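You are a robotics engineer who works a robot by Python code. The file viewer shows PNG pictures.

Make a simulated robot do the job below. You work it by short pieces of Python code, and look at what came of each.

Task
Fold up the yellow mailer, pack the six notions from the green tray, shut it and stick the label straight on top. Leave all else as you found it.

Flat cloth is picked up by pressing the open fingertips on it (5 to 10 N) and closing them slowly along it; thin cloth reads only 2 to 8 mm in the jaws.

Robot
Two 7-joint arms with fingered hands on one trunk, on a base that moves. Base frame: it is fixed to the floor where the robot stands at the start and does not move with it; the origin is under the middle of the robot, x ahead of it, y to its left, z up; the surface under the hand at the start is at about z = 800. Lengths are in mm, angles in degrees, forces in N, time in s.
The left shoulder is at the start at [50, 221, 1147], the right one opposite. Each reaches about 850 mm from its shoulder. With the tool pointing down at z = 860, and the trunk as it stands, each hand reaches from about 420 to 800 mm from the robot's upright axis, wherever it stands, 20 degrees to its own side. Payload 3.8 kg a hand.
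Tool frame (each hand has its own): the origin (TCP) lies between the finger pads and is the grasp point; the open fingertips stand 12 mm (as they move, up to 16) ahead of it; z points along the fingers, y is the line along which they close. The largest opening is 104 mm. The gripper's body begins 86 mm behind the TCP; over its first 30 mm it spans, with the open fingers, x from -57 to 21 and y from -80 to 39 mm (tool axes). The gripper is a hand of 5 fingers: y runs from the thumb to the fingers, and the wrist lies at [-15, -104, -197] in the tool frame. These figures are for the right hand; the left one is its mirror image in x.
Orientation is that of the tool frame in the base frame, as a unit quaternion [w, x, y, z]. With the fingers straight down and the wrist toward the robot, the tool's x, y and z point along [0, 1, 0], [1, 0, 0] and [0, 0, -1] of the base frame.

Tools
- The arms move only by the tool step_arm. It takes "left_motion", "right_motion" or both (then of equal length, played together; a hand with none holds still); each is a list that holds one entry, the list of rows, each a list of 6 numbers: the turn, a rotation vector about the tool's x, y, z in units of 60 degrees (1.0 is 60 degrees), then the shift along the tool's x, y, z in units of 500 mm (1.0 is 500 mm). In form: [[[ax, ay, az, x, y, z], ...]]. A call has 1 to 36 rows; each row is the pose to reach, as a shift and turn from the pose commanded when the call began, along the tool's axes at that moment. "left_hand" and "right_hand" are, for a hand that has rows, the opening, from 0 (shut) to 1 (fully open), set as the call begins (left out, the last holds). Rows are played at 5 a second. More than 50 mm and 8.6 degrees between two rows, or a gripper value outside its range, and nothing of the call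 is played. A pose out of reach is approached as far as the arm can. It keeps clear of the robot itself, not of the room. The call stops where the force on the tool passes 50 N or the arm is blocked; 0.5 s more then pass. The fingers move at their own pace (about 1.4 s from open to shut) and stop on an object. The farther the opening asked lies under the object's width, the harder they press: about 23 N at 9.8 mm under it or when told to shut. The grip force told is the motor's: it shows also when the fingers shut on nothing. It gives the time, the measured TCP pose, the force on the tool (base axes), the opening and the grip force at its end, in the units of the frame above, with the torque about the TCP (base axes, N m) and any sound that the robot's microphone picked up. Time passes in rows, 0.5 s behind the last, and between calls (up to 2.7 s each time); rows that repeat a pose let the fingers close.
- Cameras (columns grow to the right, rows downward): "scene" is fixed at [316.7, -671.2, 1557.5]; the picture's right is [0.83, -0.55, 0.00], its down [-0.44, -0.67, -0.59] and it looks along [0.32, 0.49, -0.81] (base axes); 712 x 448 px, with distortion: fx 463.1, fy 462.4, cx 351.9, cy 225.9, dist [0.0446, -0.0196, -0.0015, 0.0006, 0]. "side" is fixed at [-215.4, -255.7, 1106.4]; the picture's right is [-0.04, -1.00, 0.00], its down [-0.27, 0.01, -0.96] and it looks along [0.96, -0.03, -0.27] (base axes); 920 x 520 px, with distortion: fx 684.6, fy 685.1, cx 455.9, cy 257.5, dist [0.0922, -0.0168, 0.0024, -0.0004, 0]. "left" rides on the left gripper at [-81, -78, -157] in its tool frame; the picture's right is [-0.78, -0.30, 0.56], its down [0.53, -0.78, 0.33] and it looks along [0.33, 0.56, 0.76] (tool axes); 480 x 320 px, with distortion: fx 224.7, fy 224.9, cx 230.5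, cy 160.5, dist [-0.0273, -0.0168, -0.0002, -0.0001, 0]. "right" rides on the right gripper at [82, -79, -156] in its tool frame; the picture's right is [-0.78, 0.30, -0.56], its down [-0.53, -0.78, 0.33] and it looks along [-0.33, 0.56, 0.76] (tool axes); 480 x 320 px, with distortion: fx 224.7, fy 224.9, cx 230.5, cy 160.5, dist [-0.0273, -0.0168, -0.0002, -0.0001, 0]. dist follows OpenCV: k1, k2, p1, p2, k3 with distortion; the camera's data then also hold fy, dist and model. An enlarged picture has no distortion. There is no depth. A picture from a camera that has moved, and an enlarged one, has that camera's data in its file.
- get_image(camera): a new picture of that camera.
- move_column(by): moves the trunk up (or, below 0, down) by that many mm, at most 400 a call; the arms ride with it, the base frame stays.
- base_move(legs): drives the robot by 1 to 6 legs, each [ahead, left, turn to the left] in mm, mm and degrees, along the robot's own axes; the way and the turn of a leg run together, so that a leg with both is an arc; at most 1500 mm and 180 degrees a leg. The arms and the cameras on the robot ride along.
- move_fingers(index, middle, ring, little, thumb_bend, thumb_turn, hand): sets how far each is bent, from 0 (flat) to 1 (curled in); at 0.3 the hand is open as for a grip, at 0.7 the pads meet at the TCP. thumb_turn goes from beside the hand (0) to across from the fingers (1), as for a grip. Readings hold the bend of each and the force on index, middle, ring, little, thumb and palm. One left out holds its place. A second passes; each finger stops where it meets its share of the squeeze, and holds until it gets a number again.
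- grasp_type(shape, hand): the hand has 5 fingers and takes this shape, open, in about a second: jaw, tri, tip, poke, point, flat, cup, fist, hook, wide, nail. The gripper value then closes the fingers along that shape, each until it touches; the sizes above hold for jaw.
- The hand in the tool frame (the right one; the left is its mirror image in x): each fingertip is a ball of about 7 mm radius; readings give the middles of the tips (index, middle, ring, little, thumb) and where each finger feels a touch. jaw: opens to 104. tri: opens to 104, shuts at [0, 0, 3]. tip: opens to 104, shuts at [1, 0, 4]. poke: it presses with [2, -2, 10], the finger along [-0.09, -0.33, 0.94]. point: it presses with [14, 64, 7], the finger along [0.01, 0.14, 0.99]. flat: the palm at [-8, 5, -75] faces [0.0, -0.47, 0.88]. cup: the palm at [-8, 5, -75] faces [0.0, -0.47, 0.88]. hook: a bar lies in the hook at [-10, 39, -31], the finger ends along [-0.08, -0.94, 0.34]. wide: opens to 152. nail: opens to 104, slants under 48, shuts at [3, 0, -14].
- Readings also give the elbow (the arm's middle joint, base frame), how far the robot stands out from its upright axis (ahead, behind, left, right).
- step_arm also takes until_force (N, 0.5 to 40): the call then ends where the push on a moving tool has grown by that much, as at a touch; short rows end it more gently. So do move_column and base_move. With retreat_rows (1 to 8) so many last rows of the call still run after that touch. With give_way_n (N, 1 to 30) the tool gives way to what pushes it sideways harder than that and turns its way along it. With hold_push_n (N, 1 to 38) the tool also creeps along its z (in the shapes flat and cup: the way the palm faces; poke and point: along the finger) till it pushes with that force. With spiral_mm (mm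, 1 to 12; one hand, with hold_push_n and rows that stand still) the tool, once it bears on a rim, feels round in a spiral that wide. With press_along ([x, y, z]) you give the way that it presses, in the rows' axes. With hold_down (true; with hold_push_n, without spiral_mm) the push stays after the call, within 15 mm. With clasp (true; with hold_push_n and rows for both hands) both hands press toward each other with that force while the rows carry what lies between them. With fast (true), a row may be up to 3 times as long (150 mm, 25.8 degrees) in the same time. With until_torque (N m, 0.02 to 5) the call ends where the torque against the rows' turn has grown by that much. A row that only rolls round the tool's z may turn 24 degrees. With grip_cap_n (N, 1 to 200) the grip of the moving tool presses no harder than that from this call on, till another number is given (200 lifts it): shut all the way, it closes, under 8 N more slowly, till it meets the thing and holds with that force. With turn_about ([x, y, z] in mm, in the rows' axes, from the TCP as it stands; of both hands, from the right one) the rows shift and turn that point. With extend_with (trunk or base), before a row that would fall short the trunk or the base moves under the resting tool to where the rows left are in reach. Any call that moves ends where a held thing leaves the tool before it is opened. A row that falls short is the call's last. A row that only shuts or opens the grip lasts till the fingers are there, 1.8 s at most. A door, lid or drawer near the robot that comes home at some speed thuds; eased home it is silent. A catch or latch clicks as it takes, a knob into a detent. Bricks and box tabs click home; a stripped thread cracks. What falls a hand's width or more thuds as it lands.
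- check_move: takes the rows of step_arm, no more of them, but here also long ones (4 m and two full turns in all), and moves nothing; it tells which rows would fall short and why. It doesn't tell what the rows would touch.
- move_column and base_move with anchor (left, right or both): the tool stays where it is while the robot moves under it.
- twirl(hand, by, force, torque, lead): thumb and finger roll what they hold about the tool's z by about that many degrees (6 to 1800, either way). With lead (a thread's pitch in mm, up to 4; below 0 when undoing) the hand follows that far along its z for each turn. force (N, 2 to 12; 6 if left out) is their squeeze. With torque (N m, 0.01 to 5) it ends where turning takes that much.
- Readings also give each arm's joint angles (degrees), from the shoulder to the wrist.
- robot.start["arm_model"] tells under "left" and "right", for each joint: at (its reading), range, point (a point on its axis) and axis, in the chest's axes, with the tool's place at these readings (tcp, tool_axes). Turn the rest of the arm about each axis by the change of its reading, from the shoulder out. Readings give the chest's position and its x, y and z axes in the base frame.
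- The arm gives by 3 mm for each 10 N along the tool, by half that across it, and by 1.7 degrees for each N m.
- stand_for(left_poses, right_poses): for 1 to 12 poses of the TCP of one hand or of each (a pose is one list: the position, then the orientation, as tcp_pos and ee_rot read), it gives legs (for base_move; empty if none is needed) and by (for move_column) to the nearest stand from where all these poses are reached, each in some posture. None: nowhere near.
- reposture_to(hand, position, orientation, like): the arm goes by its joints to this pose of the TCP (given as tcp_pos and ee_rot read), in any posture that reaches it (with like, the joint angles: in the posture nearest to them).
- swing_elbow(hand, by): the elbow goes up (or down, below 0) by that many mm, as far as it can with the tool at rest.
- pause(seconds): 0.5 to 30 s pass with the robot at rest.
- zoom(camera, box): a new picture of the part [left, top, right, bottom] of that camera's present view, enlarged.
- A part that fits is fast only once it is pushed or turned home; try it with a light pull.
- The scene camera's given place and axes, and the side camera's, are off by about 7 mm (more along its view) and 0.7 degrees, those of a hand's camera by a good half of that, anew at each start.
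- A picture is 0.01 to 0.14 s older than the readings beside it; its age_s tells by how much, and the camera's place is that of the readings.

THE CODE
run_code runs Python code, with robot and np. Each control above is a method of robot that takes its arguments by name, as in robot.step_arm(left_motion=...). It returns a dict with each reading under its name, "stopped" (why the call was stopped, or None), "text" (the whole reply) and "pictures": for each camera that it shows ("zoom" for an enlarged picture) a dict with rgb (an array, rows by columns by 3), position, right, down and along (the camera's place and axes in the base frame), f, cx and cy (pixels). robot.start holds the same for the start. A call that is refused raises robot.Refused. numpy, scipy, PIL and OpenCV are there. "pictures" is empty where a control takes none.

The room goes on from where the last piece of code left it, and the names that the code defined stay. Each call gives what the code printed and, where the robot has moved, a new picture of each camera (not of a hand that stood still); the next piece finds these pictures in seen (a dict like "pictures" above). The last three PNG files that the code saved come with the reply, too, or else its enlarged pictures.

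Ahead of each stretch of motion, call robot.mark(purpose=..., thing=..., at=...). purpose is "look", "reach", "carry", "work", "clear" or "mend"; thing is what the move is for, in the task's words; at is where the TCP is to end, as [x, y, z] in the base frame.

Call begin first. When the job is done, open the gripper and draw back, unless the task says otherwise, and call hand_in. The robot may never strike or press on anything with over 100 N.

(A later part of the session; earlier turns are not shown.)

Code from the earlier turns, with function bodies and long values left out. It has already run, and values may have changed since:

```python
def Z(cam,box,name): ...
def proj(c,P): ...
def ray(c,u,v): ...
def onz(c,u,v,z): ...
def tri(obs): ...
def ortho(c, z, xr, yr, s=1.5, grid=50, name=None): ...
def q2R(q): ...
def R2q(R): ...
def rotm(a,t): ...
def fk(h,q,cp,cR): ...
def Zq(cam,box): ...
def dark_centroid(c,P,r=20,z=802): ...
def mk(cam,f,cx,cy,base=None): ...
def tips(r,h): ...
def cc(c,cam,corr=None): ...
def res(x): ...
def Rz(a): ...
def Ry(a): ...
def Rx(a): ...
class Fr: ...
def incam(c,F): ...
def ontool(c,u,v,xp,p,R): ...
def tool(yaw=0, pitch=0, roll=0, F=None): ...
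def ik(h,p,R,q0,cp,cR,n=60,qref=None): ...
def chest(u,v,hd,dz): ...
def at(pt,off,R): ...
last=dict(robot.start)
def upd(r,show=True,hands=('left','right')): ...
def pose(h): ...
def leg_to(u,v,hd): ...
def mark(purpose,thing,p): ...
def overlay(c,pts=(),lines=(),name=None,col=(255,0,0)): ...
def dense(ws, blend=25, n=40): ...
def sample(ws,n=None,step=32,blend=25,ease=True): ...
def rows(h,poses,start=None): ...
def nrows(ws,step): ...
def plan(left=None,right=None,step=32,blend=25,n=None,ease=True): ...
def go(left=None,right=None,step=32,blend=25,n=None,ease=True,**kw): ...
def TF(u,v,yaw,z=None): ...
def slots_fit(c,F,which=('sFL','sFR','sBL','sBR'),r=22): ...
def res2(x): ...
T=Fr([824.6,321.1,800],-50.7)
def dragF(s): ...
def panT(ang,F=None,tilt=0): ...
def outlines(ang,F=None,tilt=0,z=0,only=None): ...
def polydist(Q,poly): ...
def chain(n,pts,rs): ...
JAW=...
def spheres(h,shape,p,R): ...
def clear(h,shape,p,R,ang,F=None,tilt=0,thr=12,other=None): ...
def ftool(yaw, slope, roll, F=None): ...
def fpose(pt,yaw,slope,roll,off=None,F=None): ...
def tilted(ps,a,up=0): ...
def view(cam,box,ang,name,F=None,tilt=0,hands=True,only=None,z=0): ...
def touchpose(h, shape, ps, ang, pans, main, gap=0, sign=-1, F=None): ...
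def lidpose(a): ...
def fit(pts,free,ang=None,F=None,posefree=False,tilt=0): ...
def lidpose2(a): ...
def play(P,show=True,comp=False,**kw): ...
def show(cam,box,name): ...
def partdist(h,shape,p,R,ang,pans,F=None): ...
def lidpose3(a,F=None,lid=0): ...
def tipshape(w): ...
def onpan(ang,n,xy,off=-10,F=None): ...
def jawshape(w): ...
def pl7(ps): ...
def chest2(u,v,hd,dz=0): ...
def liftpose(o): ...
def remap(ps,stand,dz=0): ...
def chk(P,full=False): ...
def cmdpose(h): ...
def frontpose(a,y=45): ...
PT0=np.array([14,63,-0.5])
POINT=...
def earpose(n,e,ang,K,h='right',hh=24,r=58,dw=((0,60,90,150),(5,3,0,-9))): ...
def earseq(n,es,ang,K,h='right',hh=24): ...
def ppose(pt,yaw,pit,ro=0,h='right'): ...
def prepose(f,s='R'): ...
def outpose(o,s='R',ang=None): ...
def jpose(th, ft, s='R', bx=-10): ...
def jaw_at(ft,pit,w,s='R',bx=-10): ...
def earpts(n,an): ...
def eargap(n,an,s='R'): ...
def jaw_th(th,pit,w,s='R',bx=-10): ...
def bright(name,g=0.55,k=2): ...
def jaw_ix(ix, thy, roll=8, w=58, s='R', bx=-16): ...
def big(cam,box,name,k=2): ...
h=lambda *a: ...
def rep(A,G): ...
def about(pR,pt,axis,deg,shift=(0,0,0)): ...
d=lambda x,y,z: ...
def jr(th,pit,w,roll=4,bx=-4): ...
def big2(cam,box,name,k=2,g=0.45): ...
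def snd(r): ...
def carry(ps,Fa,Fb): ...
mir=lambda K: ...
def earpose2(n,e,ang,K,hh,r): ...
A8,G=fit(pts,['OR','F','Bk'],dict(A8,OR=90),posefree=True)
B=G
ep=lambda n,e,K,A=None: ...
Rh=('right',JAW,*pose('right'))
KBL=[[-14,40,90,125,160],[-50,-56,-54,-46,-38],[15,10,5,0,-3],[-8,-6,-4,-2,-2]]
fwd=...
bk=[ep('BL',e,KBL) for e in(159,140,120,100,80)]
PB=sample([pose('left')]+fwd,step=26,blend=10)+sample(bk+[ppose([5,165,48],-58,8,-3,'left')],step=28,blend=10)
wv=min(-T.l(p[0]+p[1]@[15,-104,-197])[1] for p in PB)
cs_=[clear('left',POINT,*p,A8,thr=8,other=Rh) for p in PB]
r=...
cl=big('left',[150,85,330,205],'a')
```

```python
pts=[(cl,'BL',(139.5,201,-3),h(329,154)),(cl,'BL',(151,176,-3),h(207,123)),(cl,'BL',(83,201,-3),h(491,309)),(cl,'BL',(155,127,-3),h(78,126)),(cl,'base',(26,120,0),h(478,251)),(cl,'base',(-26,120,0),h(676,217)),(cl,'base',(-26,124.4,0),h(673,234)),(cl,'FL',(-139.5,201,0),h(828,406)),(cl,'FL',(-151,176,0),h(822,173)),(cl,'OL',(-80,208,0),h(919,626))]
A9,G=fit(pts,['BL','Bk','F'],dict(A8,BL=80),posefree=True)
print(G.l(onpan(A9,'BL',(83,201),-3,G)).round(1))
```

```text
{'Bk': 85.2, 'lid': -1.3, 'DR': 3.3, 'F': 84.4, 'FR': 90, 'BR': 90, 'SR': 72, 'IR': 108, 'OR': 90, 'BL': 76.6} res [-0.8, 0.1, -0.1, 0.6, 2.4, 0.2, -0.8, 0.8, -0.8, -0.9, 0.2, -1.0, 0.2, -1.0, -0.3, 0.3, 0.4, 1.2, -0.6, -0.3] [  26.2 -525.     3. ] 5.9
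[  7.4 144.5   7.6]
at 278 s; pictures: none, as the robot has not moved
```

```python
B=Fr((B.o+G.o)/2,(B.yaw+G.yaw)/2)
KBL=[[60,90,125,150,172],[-58,-54,-45,-38,-30],[8,5,0,-3,-5],[-3,-4,-2,-1,0]]
KFL=[[-10,40,90,125,150,172],[-52,-58,-70,-80,-88,-97],[14,10,4,0,0,0],[-8,-3,3,8,10,12]]
ep=lambda n,e,K,A=None:earpose2(n,e,A or A9,K,44,np.interp(e,[0,160],[64,56]))[0]
for e in (80,120,150,160,166,172):
    p=ep('BL',e,KBL);print(e,B.l(p[0]+p[1]@(PT0*[-1,1,1])).round(0),clear('left',POINT,*p,dict(A9,BL=e),thr=14,other=Rh))
for e in (-10,30,80,120,135,150,160,166,172):
    p=ep('FL',e,KFL);print(e,B.l(p[0]+p[1]@(PT0*[-1,1,1])).round(0),clear('left',POINT,*p,dict(A9,BL=87,FL=e),thr=14,other=Rh))
print(last['left_fingertips'])
```

```text
80 [ 26. 145.  47.] {'BL': (0.0, 'index')}
120 [ 29. 104.  47.] {'BL': (-0.0, 'index')}
150 [48. 81. 45.] {'BL': (-0.0, 'index')}
160 [56. 76. 45.] {'BL': (-0.0, 'index'), 'DL': (13.2, 'curl')}
166 [61. 73. 44.] {'Bk': (13.3, 'index'), 'BL': (-0.0, 'index'), 'DL': (9.7, 'curl')}
172 [67. 71. 44.] {'Bk': (7.7, 'index'), 'lid': (10.7, 'curl'), 'BL': (-0.0, 'index'), 'DL': (6.0, 'curl')}
-10 [-106.  187.   40.] {'FL': (0.0, 'index')}
30 [-61. 184.  45.] {'FL': (0.0, 'index')}
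80 [-27. 145.  48.] {'FL': (0.0, 'index')}
120 [-30. 104.  48.] {'FL': (-0.0, 'index')}
135 [-38.  91.  47.] {'FL': (0.0, 'index'), 'BL': (13.1, 'curl')}
150 [-48.  81.  46.] {'FL': (-0.0, 'index')}
160 [-57.  76.  45.] {'F': (11.7, 'thumb'), 'FL': (-0.0, 'index')}
166 [-62.  73.  44.] {'F': (8.1, 'thumb'), 'FL': (-0.0, 'index')}
172 [-67.  71.  44.] {'F': (4.8, 'thumb'), 'FL': (0.0, 'index')}
[[-14.1, 61.9, 0.3], [10.0, -6.9, -56.7], [25.5, -9.3, -62.0], [37.9, -9.8, -67.5], [-18.3, 31.6, -26.7]]
at 278 s; pictures: none, as the robot has not moved
```

```python
fwd=[ep('BL',e,KBL) for e in(75,95,115,130,145,160,171)]
bk=[ep('BL',e,KBL) for e in(171,150,130,110,88)]+[ppose([-20,185,52],-58,8,-3,'left'),ppose([-72,222,48],-54,12,-6,'left'),ppose([-108,210,42],-52,14,-8,'left')]
PB=sample([pose('left')]+fwd,step=26,blend=10);PB+=[PB[-1]]+sample(bk,step=28,blend=12)
print(len(PB),[c for c in [clear('left',POINT,*p,dict(A9,BL=0),thr=6,other=Rh) for p in PB] if c])
mark('work','back left ear of the yellow mailer',fwd[-1][0])
r=play({'left':PB});print(last['right_ft_force'])
cl=big('left',[130,0,370,160],'a')
```

```text
24 []
t 284.2 stopped: None {}
  left T [-136.1 -275.8   27.3] F [-0.1  0.5  0.1] w 0.3 ff [0.0, 0.0, 0.1, 0.1, 0.0, 0.1] q [-4, 39, 7, 114, 79, -67, -41] elb [-533. -122.  145.]
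[-3.0, -0.2, 20.9]
at 284 s; pictures: scene, right, left, side, a.png
```

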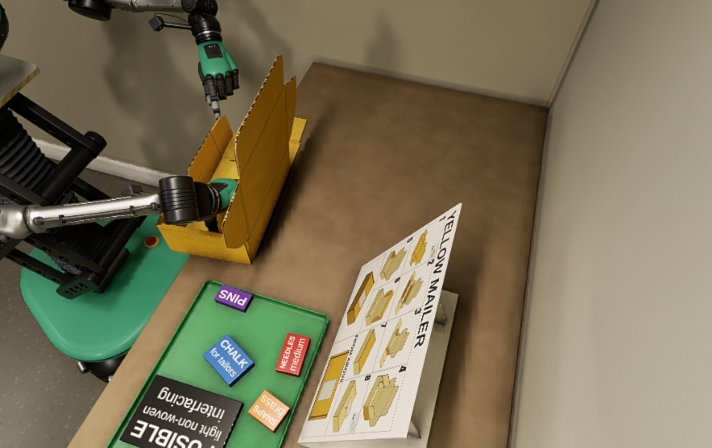

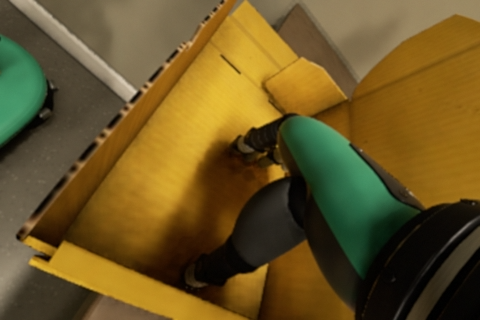

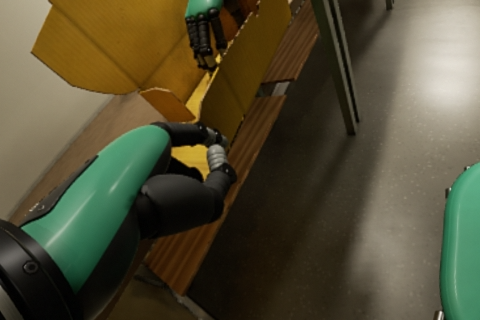

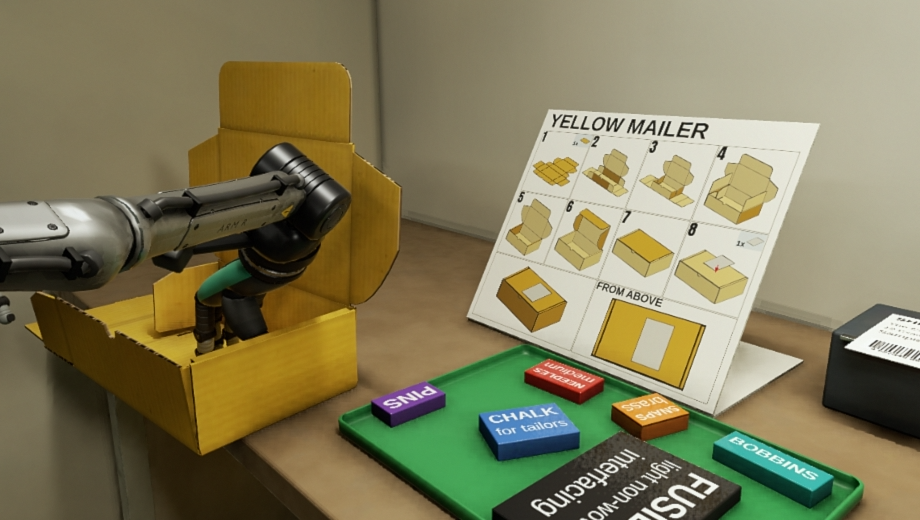

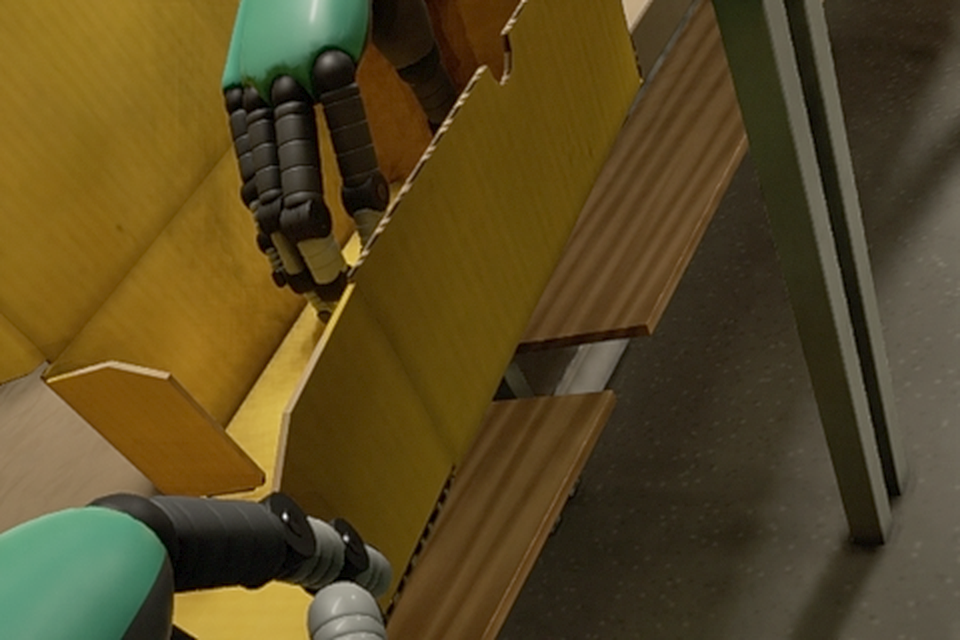

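```python
pts=[(cl,'BL',(139.5,201,-3),h(166,380)),(cl,'BL',(151,176,-3),h(107,368)),(cl,'BL',(83,201,-3),h(262,484)),(cl,'BL',(155,127,-3),h(48,381)),(cl,'Bk',(158.5,118.5,0),h(47,362)),(cl,'FL',(-151,176,-1.5),h(287,413)),(cl,'F',(-158,125.5,-1.5),h(351,280)),(cl,'F',(-80,125.5,-3),h(455,466))]
A9,G=fit(pts,['BL'],A9,posefree=True)
print(G.l(onpan(A9,'BL',(83,201),-3,G)).round(1))
cr=view('right',[230,30,380,130],A9,'b',F=G);c4=view('side',[130,240,270,350],A9,'c',F=G)
```

```text
{'Bk': 85.2, 'lid': -1.3, 'DR': 3.3, 'F': 84.4, 'FR': 90, 'BR': 90, 'SR': 72, 'IR': 108, 'OR': 90, 'BL': 85.9} res [-1.8, -0.8, -0.6, -0.6, 1.3, 0.2, -1.9, 0.2, 0.8, -0.7, -0.6, 1.4, -0.2, -2.2, 1.6, 0.6] [  25.2 -525.8    3. ] 5.3
[  5.3 132.4   7.8]
at 287 s; pictures: b.png, c.png
```

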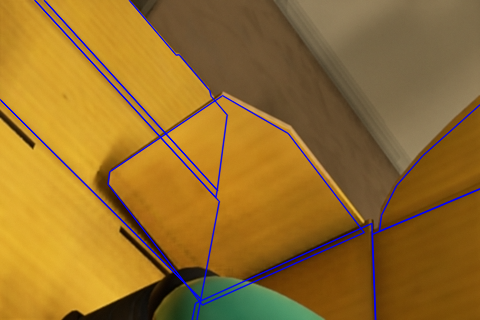

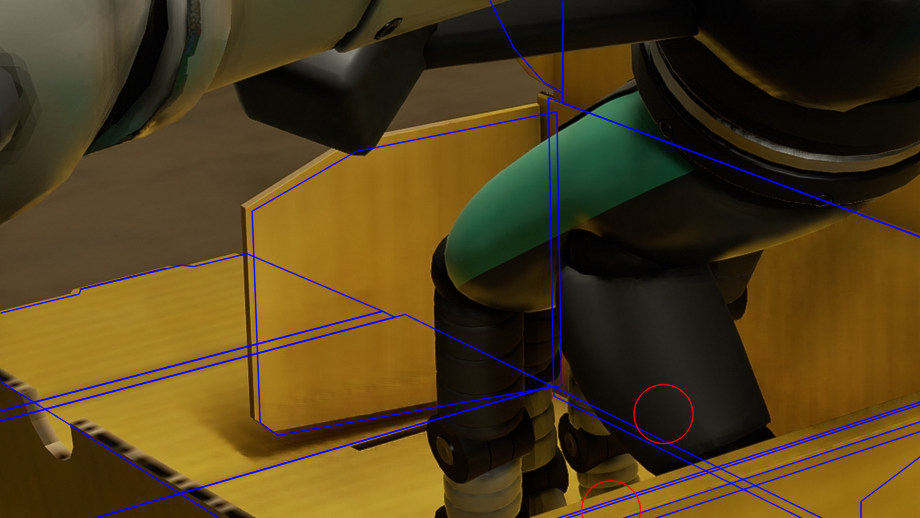

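```python
B=Fr((B.o+G.o)/2,(B.yaw+G.yaw)/2)
A9['Bk']=85.5;A9['F']=85
AL=dict(A9,BL=86,FL=86)
def flappose(a,gap=0):
    o=min(a,89);f=a-o
    if a<=89: f=a/89*4
    yaw,pit,ro,x,dd=[np.interp(a,[0,45,89,135,180,215],k) for k in([-16,-30,-50,-66,-76,-80],[50,44,32,16,4,-6],[0,0,0,0,0,0],[-52,-50,-46,-40,-34,-30],[266,266,266,266,266,268])]
    R=tool(yaw,pit,ro,F=B);an={**AL,'OL':o,'SL':f/2,'IL':f/2,'FL':max(86,o),'BL':max(86,o)}
    return touchpose('left',POINT,(onpan(an,'IL',(x,dd))-R@(PT0*[-1,1,1]),R),an,['IL','SL'],'IL',gap=gap),an
q=last['left_joint angles'];cp,cR=np.array(last['chest position']),np.array(last['chest axes']).T
for a in(0,15,30,45,60,75,89,105,120,140,160,180,200,215):
    ps,an=flappose(a);q,err,pt=ik('left',*ps,q,cp,cR,qref=q)
    t=ps[0]+ps[1]@(PT0*[-1,1,1]);TT=panT(an);loc=(t-TT['IL'][1])@TT['IL'][0]
    print(a,B.l(t).round(0),loc.round(0),clear('left',POINT,*ps,an,thr=12,other=Rh),round(err,1),q.round(0).tolist(),'wrist',T.l(ps[0]+ps[1]@[15,-104,-197]).round(0),'elb',T.l(pt[3])[1].round(0))
```

```text
0 [-52. 266. -24.] [-52. 266. -24.] {'IL': (0.1, 'index')} 0.0 [-10.0, -10.0, 26.0, 96.0, 99.0, -42.0, -107.0] wrist [-301. -190.  -22.] elb -349.0
15 [-51. 267.  15.] [-51. 266. -22.] {'IL': (0.0, 'index')} 0.0 [-12.0, -4.0, 24.0, 104.0, 92.0, -42.0, -92.0] wrist [-293. -170.   25.] elb -321.0
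30 [-51. 255.  54.] [-51. 266. -18.] {'IL': (0.0, 'index')} 0.0 [-12.0, 0.0, 23.0, 111.0, 84.0, -45.0, -78.0] wrist [-282. -162.   74.] elb -298.0
45 [-50. 232.  90.] [-50. 266. -12.] {'IL': (-0.0, 'index')} 0.0 [-11.0, 3.0, 21.0, 117.0, 76.0, -48.0, -66.0] wrist [-269. -167.  118.] elb -283.0
60 [-49. 203. 114.] [-49. 266. -11.] {'IL': (0.0, 'index')} 0.0 [-6.0, 8.0, 18.0, 119.0, 71.0, -55.0, -56.0] wrist [-245. -171.  161.] elb -258.0
75 [-47. 170. 130.] [-47. 266. -10.] {'IL': (-0.0, 'index')} 0.0 [-0.0, 12.0, 14.0, 120.0, 67.0, -62.0, -49.0] wrist [-218. -183.  194.] elb -238.0
89 [-46. 137. 136.] [-46. 266. -10.] {'IL': (0.0, 'index')} 0.0 [6.0, 15.0, 8.0, 118.0, 65.0, -67.0, -45.0] wrist [-189. -201.  217.] elb -227.0
105 [-44. 125. 136.] [-44. 266. -10.] {'IL': (-0.0, 'index')} 0.0 [13.0, 18.0, 5.0, 114.0, 65.0, -74.0, -42.0] wrist [-161. -205.  241.] elb -211.0
120 [-42. 111. 133.] [-42. 266. -11.] {'IL': (0.0, 'index')} 0.0 [20.0, 20.0, 0.0, 110.0, 65.0, -80.0, -42.0] wrist [-133. -216.  259.] elb -203.0
140 [-39.  94. 124.] [-39. 266. -11.] {'IL': (0.0, 'index')} 0.0 [28.0, 21.0, -6.0, 103.0, 64.0, -85.0, -42.0] wrist [ -98. -236.  274.] elb -202.0
160 [-37.  82. 109.] [-37. 266. -10.] {'IL': (-0.0, 'index')} 0.0 [34.0, 20.0, -11.0, 98.0, 62.0, -89.0, -44.0] wrist [ -73. -256.  279.] elb -206.0
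180 [-34.  74.  91.] [-34. 266. -10.] {'IL': (-0.0, 'index')} 0.0 [39.0, 19.0, -16.0, 92.0, 60.0, -92.0, -47.0] wrist [ -49. -275.  279.] elb -211.0
200 [-32.  73.  72.] [-32. 267. -11.] {'IL': (0.0, 'index')} 0.0 [43.0, 18.0, -20.0, 88.0, 58.0, -93.0, -48.0] wrist [ -33. -293.  277.] elb -216.0
215 [-30.  76.  58.] [-30. 268. -11.] {'OL': (7.2, 'curl'), 'SL': (1.6, 'curl'), 'IL': (0.0, 'index')} 0.0 [45.0, 18.0, -23.0, 84.0, 56.0, -95.0, -49.0] wrist [ -23. -305.  274.] elb -219.0
at 287 s; pictures: none, as the robot has not moved
```

```python
def flappose(a,gap=0):
    o=min(a,87);f=a-o
    if a<=87: f=a/87*4
    yaw,pit,ro,x,dd=[np.interp(a,[0,30,60,87,130,170],k) for k in([-16,-26,-44,-60,-78,-86],[50,46,38,28,14,4],[0,0,0,0,2,3],[-54,-48,-32,-20,-19,-19],[266,266,266,266,266,266])]
    R=tool(yaw,pit,ro,F=B);an={**AL,'OL':o,'SL':f/2,'IL':f/2,'FL':max(86,o),'BL':max(86,o)}
    return touchpose('left',POINT,(onpan(an,'IL',(x,dd))-R@(PT0*[-1,1,1]),R),an,['IL','SL'],'IL',gap=gap),an
ep=lambda n,e,K,A=None:earpose2(n,e,A or AL,K,44,np.interp(e,[0,160],[64,56]))[0]
fwd=[ep('FL',e,KFL) for e in(-9,10,30,50,70,90,110,130,145,160,171)]
PF=sample([pose('left')]+fwd,step=27,blend=10);PF+=[PF[-1]]
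under=flappose(0,gap=9)[0]
bk=[ep('FL',e,KFL) for e in(171,150,130,110,88)]+[ppose([-55,200,50],-52,14,0,'left'),ppose([-104,250,36],-30,32,0,'left'),ppose([-104,264,-8],-18,46,0,'left'),ppose([-90,266,-32],-16,50,0,'left'),under]
PU=sample(bk,step=32,blend=14)
print(len(PF),len(PU));chk({'left':PF+PU[:36-len(PF)]})
for p in PF+PU:
    t=B.l(p[0]+p[1]@(PT0*[-1,1,1]));print(t.round(0),clear('left',POINT,*p,AL,thr=9,other=Rh),T.l(p[0]+p[1]@[15,-104,-197]).round(0))
```

```text
15 22
every row is in reach
[-108.  203.   41.] {} [-206. -146.  190.]
[-105.  190.   41.] {} [-200. -157.  189.]
[-86. 189.  42.] {} [-177. -158.  196.]
[-63. 184.  44.] {} [-148. -164.  206.]
[-43. 172.  46.] {} [-118. -179.  216.]
[-31. 156.  47.] {} [ -94. -197.  226.]
[-25. 137.  47.] {'FL': (-1.3, 'index')} [ -76. -219.  235.]
[-26. 121.  47.] {'FL': (-7.8, 'index')} [ -66. -240.  241.]
[-30. 105.  47.] {'FL': (-3.4, 'thumb')} [ -60. -259.  246.]
[-38.  91.  46.] {'FL': (-8.7, 'thumb')} [ -58. -275.  248.]
[-48.  81.  45.] {'FL': (-6.0, 'thumb')} [ -57. -284.  247.]
[-58.  75.  45.] {'FL': (-5.1, 'thumb')} [ -57. -289.  246.]
[-64.  73.  44.] {'F': (6.4, 'thumb'), 'FL': (-4.5, 'thumb')} [ -56. -292.  245.]
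[-66.  72.  44.] {'F': (5.2, 'thumb'), 'FL': (-4.1, 'thumb')} [ -56. -293.  245.]
[-66.  72.  44.] {'F': (5.2, 'thumb'), 'FL': (-4.1, 'thumb')} [ -56. -293.  245.]
[-64.  72.  44.] {'F': (6.1, 'thumb'), 'FL': (-4.4, 'thumb')} [ -56. -292.  245.]
[-60.  75.  44.] {'F': (8.9, 'thumb'), 'FL': (-5.1, 'thumb')} [ -57. -290.  246.]
[-53.  78.  45.] {'FL': (-5.0, 'thumb')} [ -57. -286.  246.]
[-43.  86.  46.] {'FL': (-6.7, 'thumb')} [ -58. -279.  247.]
[-32. 101.  47.] {'FL': (-7.5, 'thumb')} [ -59. -264.  247.]
[-26. 119.  47.] {'FL': (-7.5, 'index')} [ -65. -242.  242.]
[-26. 138.  48.] {'FL': (-0.3, 'index')} [ -78. -218.  234.]
[-35. 157.  48.] {} [-108. -198.  225.]
[-44. 177.  49.] {} [-139. -179.  215.]
[-54. 198.  50.] {} [-169. -162.  204.]
[-64. 209.  47.] {} [-202. -156.  188.]
[-74. 220.  44.] {} [-234. -154.  169.]
[-85. 231.  41.] {} [-265. -154.  150.]
[-96. 242.  38.] {} [-295. -156.  131.]
[-104.  252.   31.] {} [-319. -161.  105.]
[-103.  256.   16.] {} [-332. -171.   70.]
[-104.  261.    1.] {} [-343. -182.   34.]
[-99. 265. -16.] {} [-345. -191.   -3.]
[-85. 266. -32.] {} [-334. -194.  -30.]
[-68. 266. -33.] {} [-317. -192.  -31.]
[-58. 266. -33.] {} [-306. -191.  -31.]
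[-54. 266. -33.] {} [-303. -191.  -31.]
at 289 s; pictures: scene, side
```

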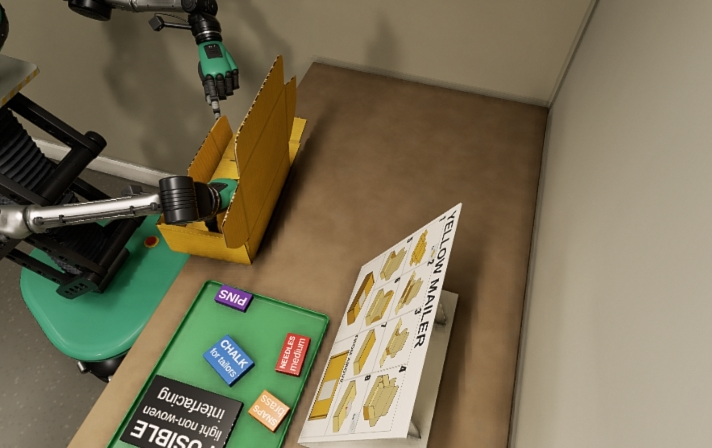

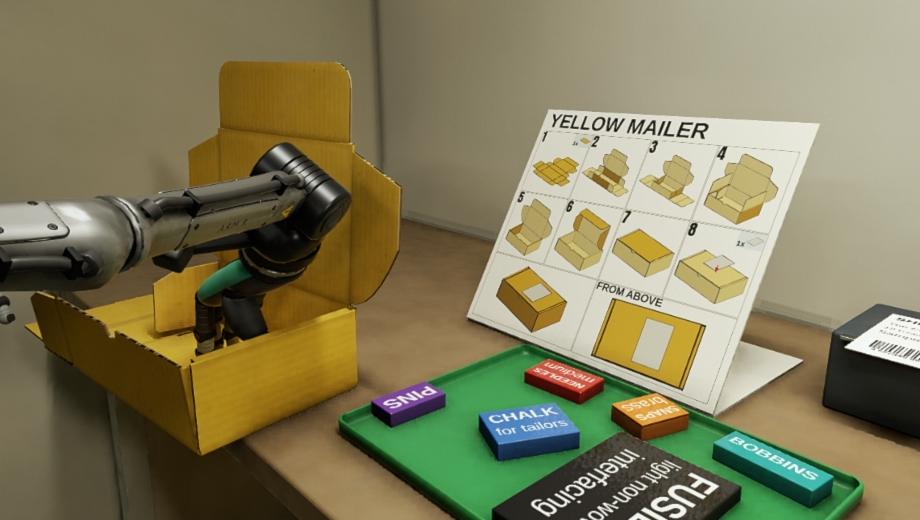

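```python
bk1=[ep('FL',e,KFL) for e in(171,150,130,110,88)]+[ppose([-50,192,50],-54,13,0,'left')]
PU=sample(bk1,step=30,blend=14)
mark('work','front left ear of the yellow mailer',PF[-1][0])
r=play({'left':PF+PU});print(last['right_ft_force'])
cl=big('left',[140,60,340,190],'a');cr=view('right',[190,10,380,140],AL,'b');c4=view('side',[40,250,240,380],AL,'c')
```

```text
t 294.6 stopped: None {}
  left T [ -72.5 -283.4   39.3] F [-0.1 -0.9  0.4] w 96.1 ff [0.1, 0.0, 0.1, 0.1, 0.0, 0.1] q [10, 40, -3, 108, 72, -65, -40] elb [-477. -122.  144.]
[-3.7, -0.2, 21.6]
at 296 s; pictures: scene, left, side, a.png, b.png, c.png
```

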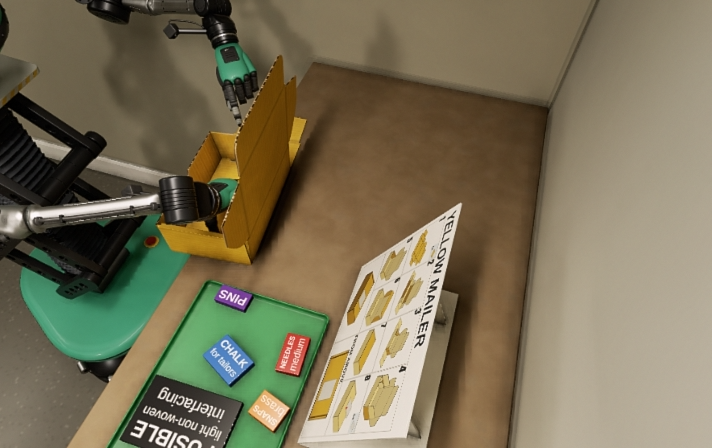

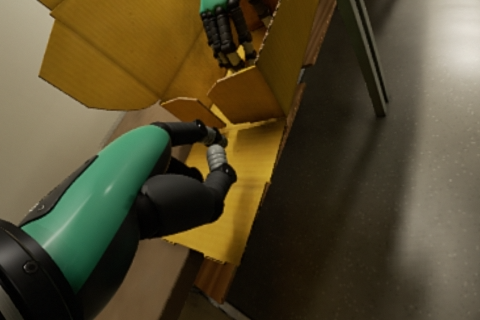

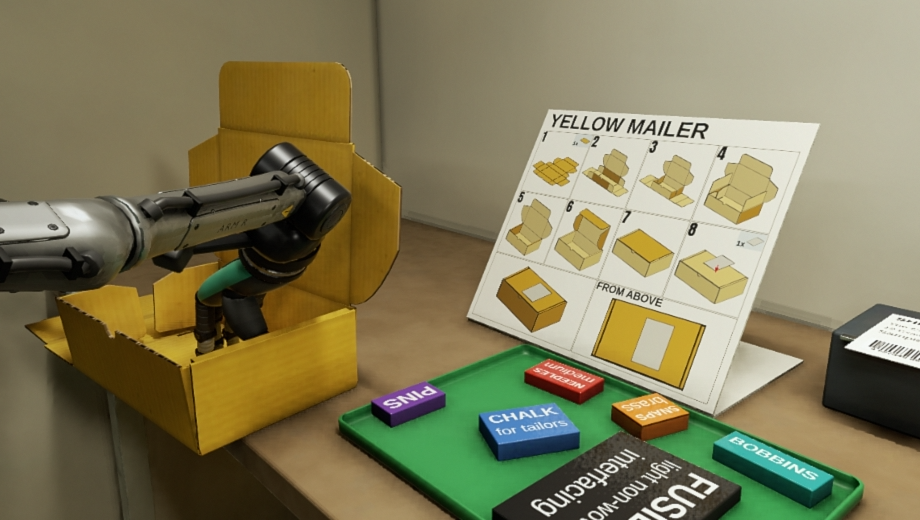

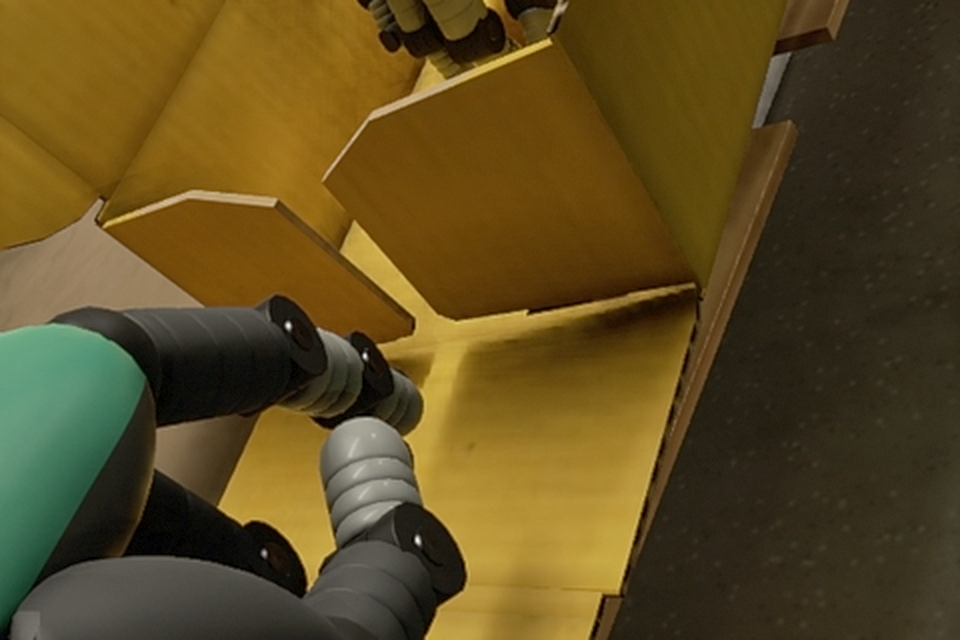

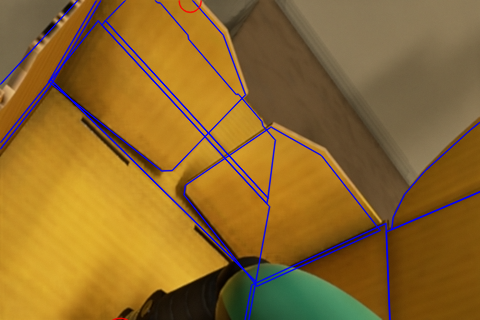

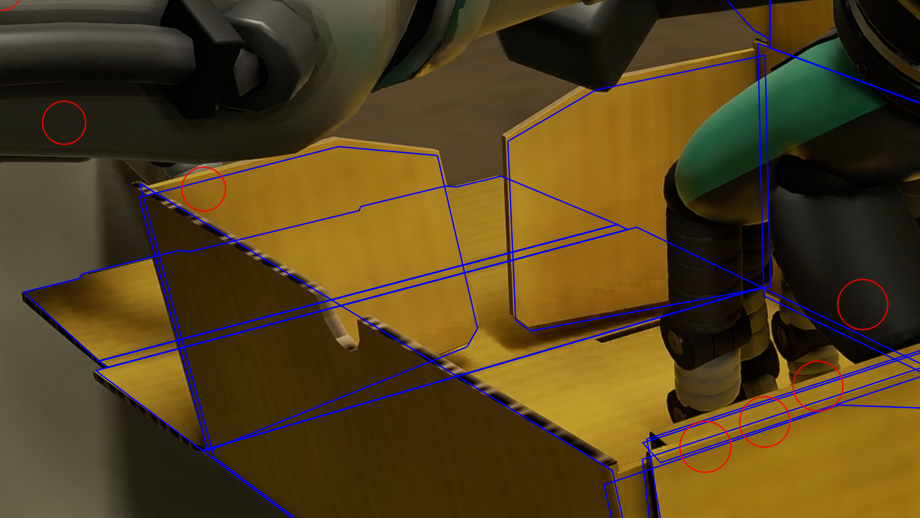

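```python
tr=[ppose([-104,248,36],-32,30,0,'left'),ppose([-104,264,-8],-18,46,0,'left'),ppose([-88,266,-32],-16,50,0,'left'),under]
up=[flappose(a)[0] for a in(2,12,24,36,48,60,72,84)]
PT=sample([pose('left')]+tr+up,step=31,blend=12)
print(len(PT));r=chk({'left':PT})
for a in(0,12,24,36,48,60,72,84,100,115,130,150,170):
    ps,an=flappose(a);t=ps[0]+ps[1]@(PT0*[-1,1,1]);TT=panT(an);loc=(t-TT['IL'][1])@TT['IL'][0]
    print(a,B.l(t).round(0),loc.round(0),clear('left',POINT,*ps,an,thr=14,other=Rh),partdist('left',POINT,*ps,an,['IL','SL','OL']),T.l(ps[0]+ps[1]@[15,-104,-197]).round(0))
for p in PT[:16]: print(B.l(p[0]+p[1]@(PT0*[-1,1,1])).round(0),clear('left',POINT,*p,AL,thr=12))
```

```text
24
every row is in reach
0 [-54. 266. -22.] [-54. 266. -22.] {'IL': (0.0, 'index')} {'index': 0.0, 'curl': 29.3, 'thumb': 24.8, 'palm': 53.4, 'flange': 120.0, 'cam': 183.8} [-303. -191.  -21.]
12 [-52. 267.   7.] [-52. 266. -22.] {'IL': (0.0, 'index')} {'index': 0.0, 'curl': 31.5, 'thumb': 24.0, 'palm': 50.3, 'flange': 118.8, 'cam': 181.7} [-295. -172.   16.]
24 [-49. 262.  39.] [-49. 266. -20.] {'IL': (0.0, 'index')} {'index': 0.0, 'curl': 33.5, 'thumb': 22.0, 'palm': 48.7, 'flange': 118.3, 'cam': 179.0} [-284. -161.   54.]
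36 [-45. 248.  69.] [-45. 266. -16.] {'IL': (0.0, 'index')} {'index': 0.0, 'curl': 34.7, 'thumb': 18.8, 'palm': 46.7, 'flange': 116.2, 'cam': 173.1} [-266. -152.   95.]
48 [-38. 226.  96.] [-38. 266. -11.] {'IL': (0.0, 'index')} {'index': 0.0, 'curl': 36.9, 'thumb': 16.5, 'palm': 45.5, 'flange': 113.7, 'cam': 165.7} [-238. -147.  137.]
60 [-32. 203. 114.] [-32. 266. -10.] {'IL': (-0.0, 'index')} {'index': -0.0, 'curl': 43.9, 'thumb': 21.2, 'palm': 50.7, 'flange': 117.2, 'cam': 162.1} [-206. -146.  169.]
72 [-27. 177. 127.] [-27. 266. -11.] {'IL': (0.0, 'index')} {'index': 0.0, 'curl': 50.0, 'thumb': 25.9, 'palm': 59.3, 'flange': 123.9, 'cam': 162.3} [-171. -154.  202.]
84 [-21. 149. 135.] [-21. 266. -11.] {'IL': (0.0, 'index')} {'index': 0.0, 'curl': 53.3, 'thumb': 30.3, 'palm': 67.2, 'flange': 133.1, 'cam': 165.9} [-134. -170.  228.]
100 [-20. 133. 136.] [-20. 266. -10.] {'IL': (-0.0, 'index')} {'index': -0.0, 'curl': 54.4, 'thumb': 33.7, 'palm': 74.4, 'flange': 142.4, 'cam': 173.4} [-101. -181.  252.]
115 [-19. 118. 134.] [-19. 266. -10.] {'IL': (-0.0, 'index')} {'index': -0.0, 'curl': 53.6, 'thumb': 35.8, 'palm': 81.5, 'flange': 150.5, 'cam': 182.8} [ -73. -196.  270.]
130 [-19. 105. 129.] [-19. 266. -10.] {'IL': (-0.0, 'index')} {'index': -0.0, 'curl': 50.6, 'thumb': 36.0, 'palm': 87.1, 'flange': 151.9, 'cam': 188.9} [ -46. -216.  283.]
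150 [-19.  90. 117.] [-19. 266. -11.] {'IL': (0.0, 'index')} {'index': 0.0, 'curl': 43.9, 'thumb': 32.8, 'palm': 89.1, 'flange': 141.7, 'cam': 181.4} [ -29. -242.  289.]
170 [-19.  80. 101.] [-19. 266. -11.] {'IL': (0.0, 'index')} {'index': 0.0, 'curl': 34.6, 'thumb': 26.8, 'palm': 84.2, 'flange': 128.0, 'cam': 169.8} [ -13. -266.  289.]
[-50. 193.  51.] {}
[-54. 197.  50.] {}
[-60. 203.  48.] {}
[-68. 211.  46.] {}
[-79. 223.  43.] {}
[-91. 235.  39.] {}
[-103.  248.   35.] {}
[-103.  253.   23.] {}
[-103.  257.   11.] {}
[-104.  262.   -2.] {}
[-96. 265. -20.] {}
[-74. 266. -32.] {}
[-54. 266. -23.] {'IL': (0.4, 'index')}
[-52. 267.   6.] {'IL': (-1.3, 'index')}
[-49. 262.  35.] {}
[-46. 251.  62.] {}
at 298 s; pictures: scene, side
```

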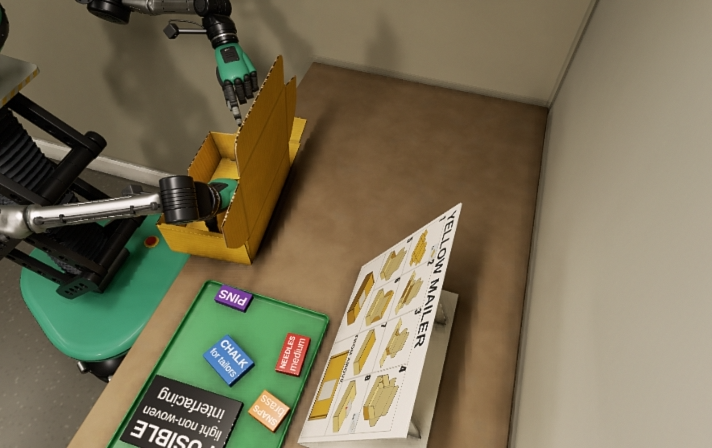

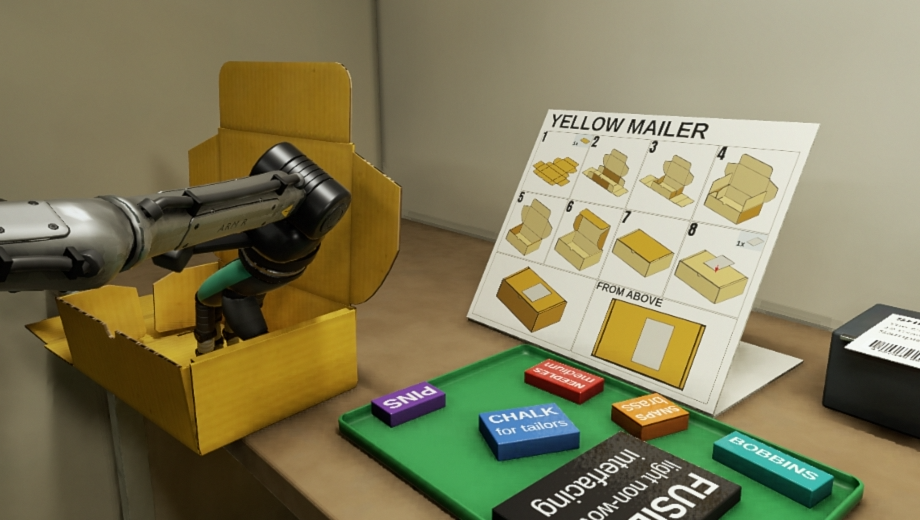

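```python
mark('work','left side wall of the yellow mailer',PT[-1][0])
r=play({'left':PT});print(last['right_ft_force'],last['left_touch'],B.l(tips(last,'left')[0]))
an=flappose(84)[1]
cr=view('right',[160,0,380,150],an,'b');c4=view('side',[30,150,290,380],an,'c');c6=view('scene',[170,50,320,200],an,'a')
```

```text
t 303.3 stopped: None {}
  left T [ -34.4 -325.3  107.9] F [-1.1  1.2  0.2] w 96.1 ff [0.9, 0.0, 0.1, 0.0, 0.0, 0.1] q [21, 53, -19, 105, 99, -45, -49] elb [-447.  -79.  197.]
[-3.3, -0.4, 21.8] [[-18.6, 67.5, 4.5], None, None, None, None] [-23.33151533 150.28963137 135.87492535]
at 304 s; pictures: scene, left, side, b.png, c.png, a.png
```

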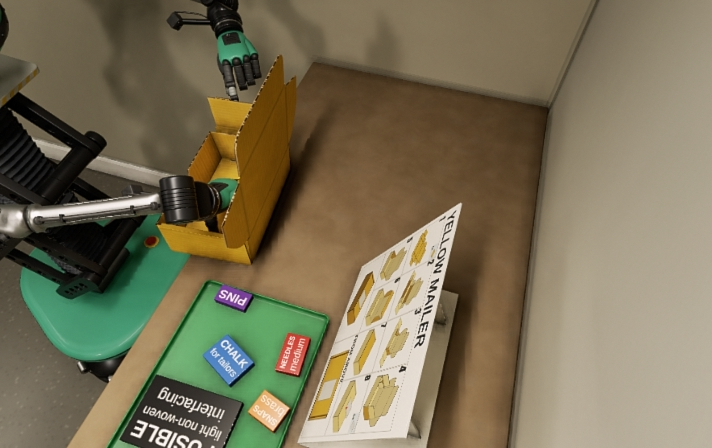

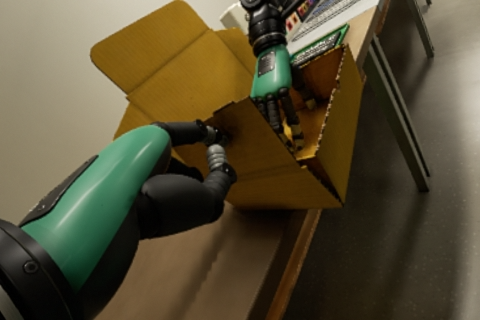

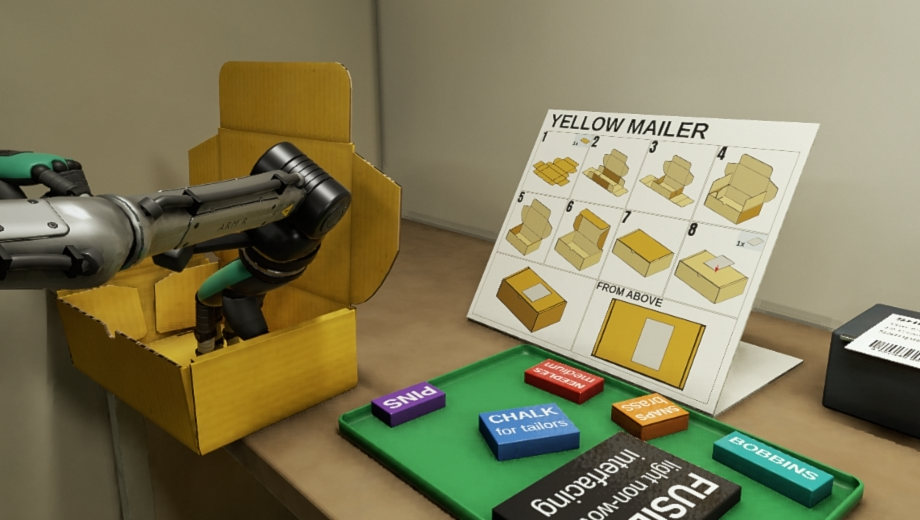

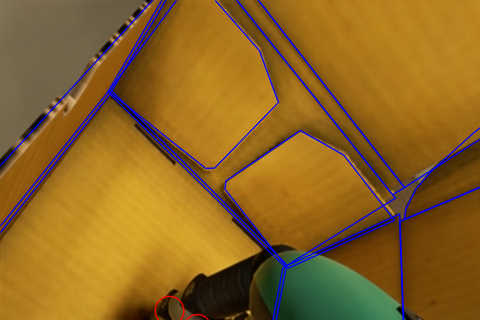

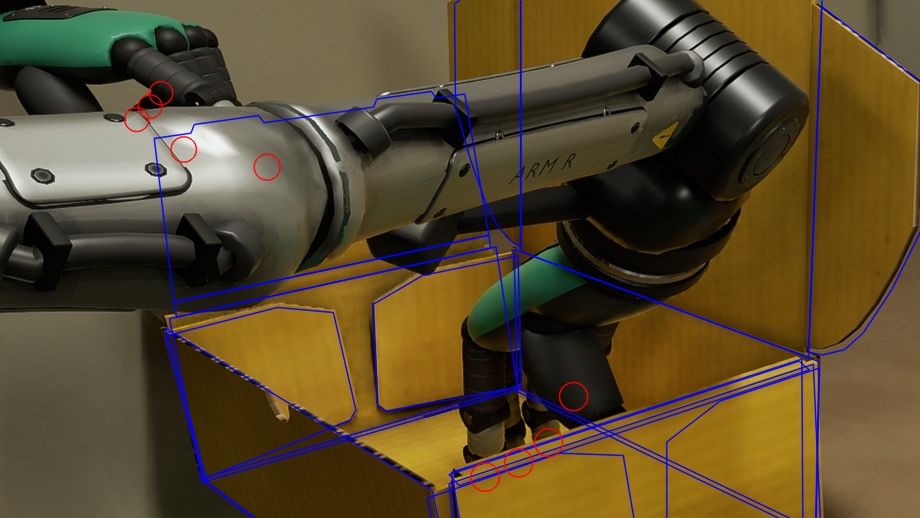

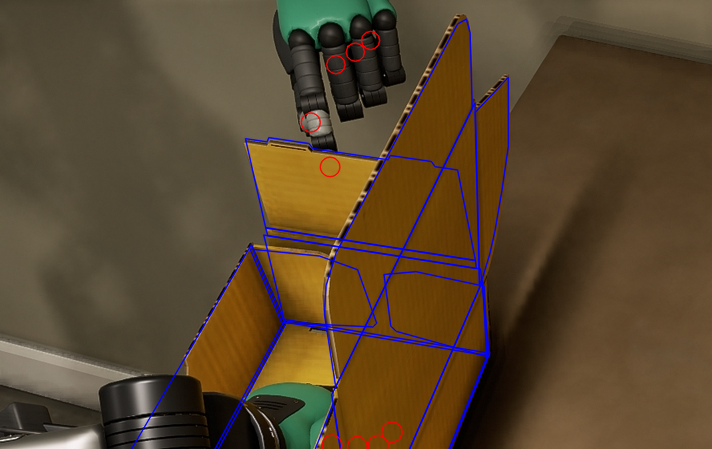

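```python
PT=sample([pose('left')]+[flappose(a)[0] for a in(100,115,130,150,172)],step=22,blend=10)
mark('work','left side wall of the yellow mailer',PT[-1][0])
r=play({'left':PT});print(len(PT),last['right_ft_force'],last['left_touch'],B.l(tips(last,'left')[0]))
an=flappose(172)[1]
cr=view('right',[160,0,380,150],an,'b');cl=view('left',[170,70,400,260],an,'c');c6=view('scene',[170,70,300,190],an,'a')
```

```text
t 307.3 stopped: None {}
  left T [   4.1 -385.2   96.8] F [-0.3  1.1  2.7] w 96.1 ff [2.0, 0.0, 0.1, 0.0, 0.1, 0.0] q [57, 34, -43, 80, 86, -78, -55] elb [-309. -151.  225.]
11 [-2.3, -0.9, 22.2] [[-17.9, 67.5, 4.1], None, None, None, None] [-17.62474613  77.33032451  97.59902444]
at 308 s; pictures: scene, left, side, b.png, c.png, a.png
```

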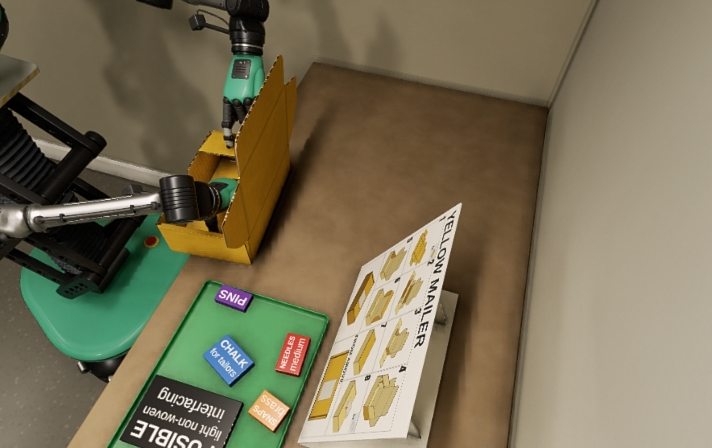

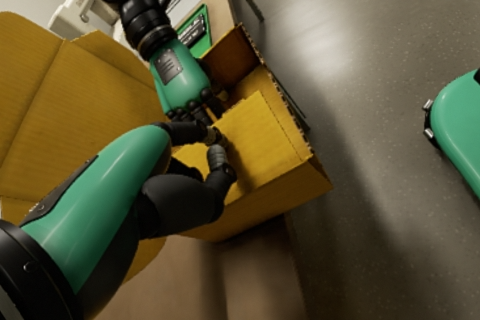

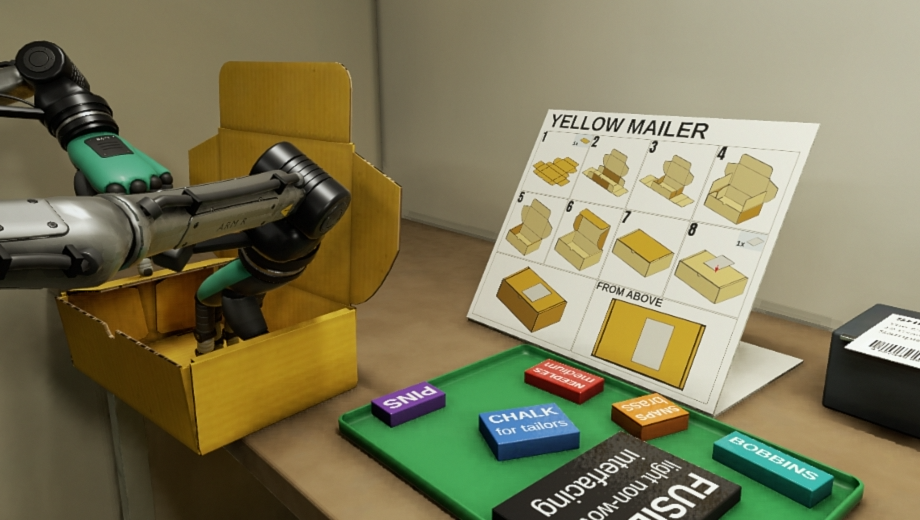

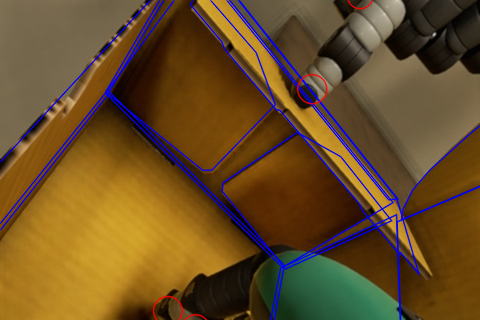

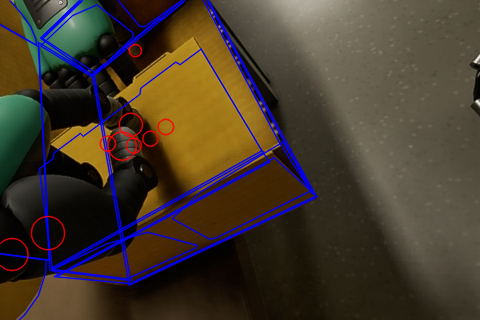

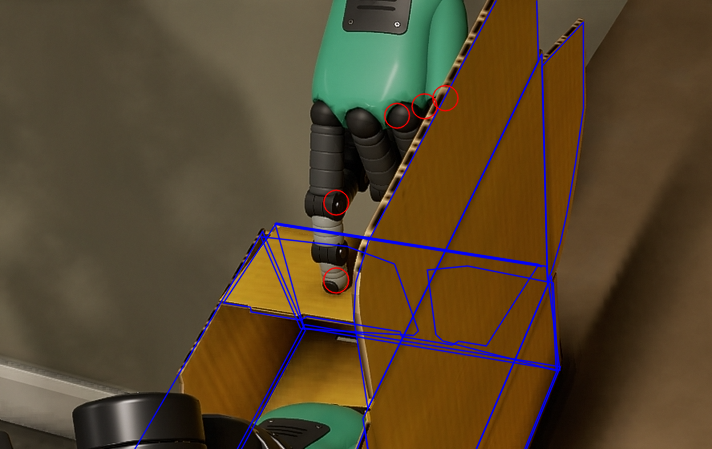

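```python
ix=tips(last,'left')[0];print(last['left_bend'])
Lq=about(pose('left'),ix,B.R[:,0],8)
print(B.l(Lq[0]))
assert B.l(Lq[0])[2]>99
mark('reach','left side wall of the yellow mailer',Lq[0])
go(left=[Lq],n=2,ease=False)
r=upd(robot.grasp_type(shape='jaw',hand='left'),hands=['left'])
print(B.l(tips(last,'left')).round(0).tolist(),last['left_bend'])
cr=view('right',[160,0,380,150],an,'b');cl=view('left',[170,70,400,300],an,'c')
```

```text
[0.29, 1.0, 1.0, 1.0, 0.99, 0.87]
[ -7.75328292 141.08982721 102.72347854]
t 309.4 stopped: None {}
  left T [   3.4 -384.8  105.6] F [0.3 0.7 2. ] w 0.0 ff [1.9, 0.0, 0.0, 0.1, 0.0, 0.0] q [62, 33, -47, 81, 80, -82, -50] elb [-297. -156.  237.]
t 310.4 stopped: None {}
  left T [   3.2 -384.6  105.5] F [-0.5  0.2  2.9] w 92.8 ff [1.1, 1.6, 0.0, 0.1, 0.0, 0.0] q [62, 33, -46, 81, 80, -82, -50] elb [-297. -156.  237.]
[[-12.0, 85.0, 96.0], [5.0, 95.0, 96.0], [24.0, 90.0, 98.0], [38.0, 99.0, 115.0], [-14.0, 195.0, 103.0]] [0.31, 0.38, 0.33, 0.43, 0.34, 0.97]
at 311 s; pictures: scene, left, side, b.png, c.png
```

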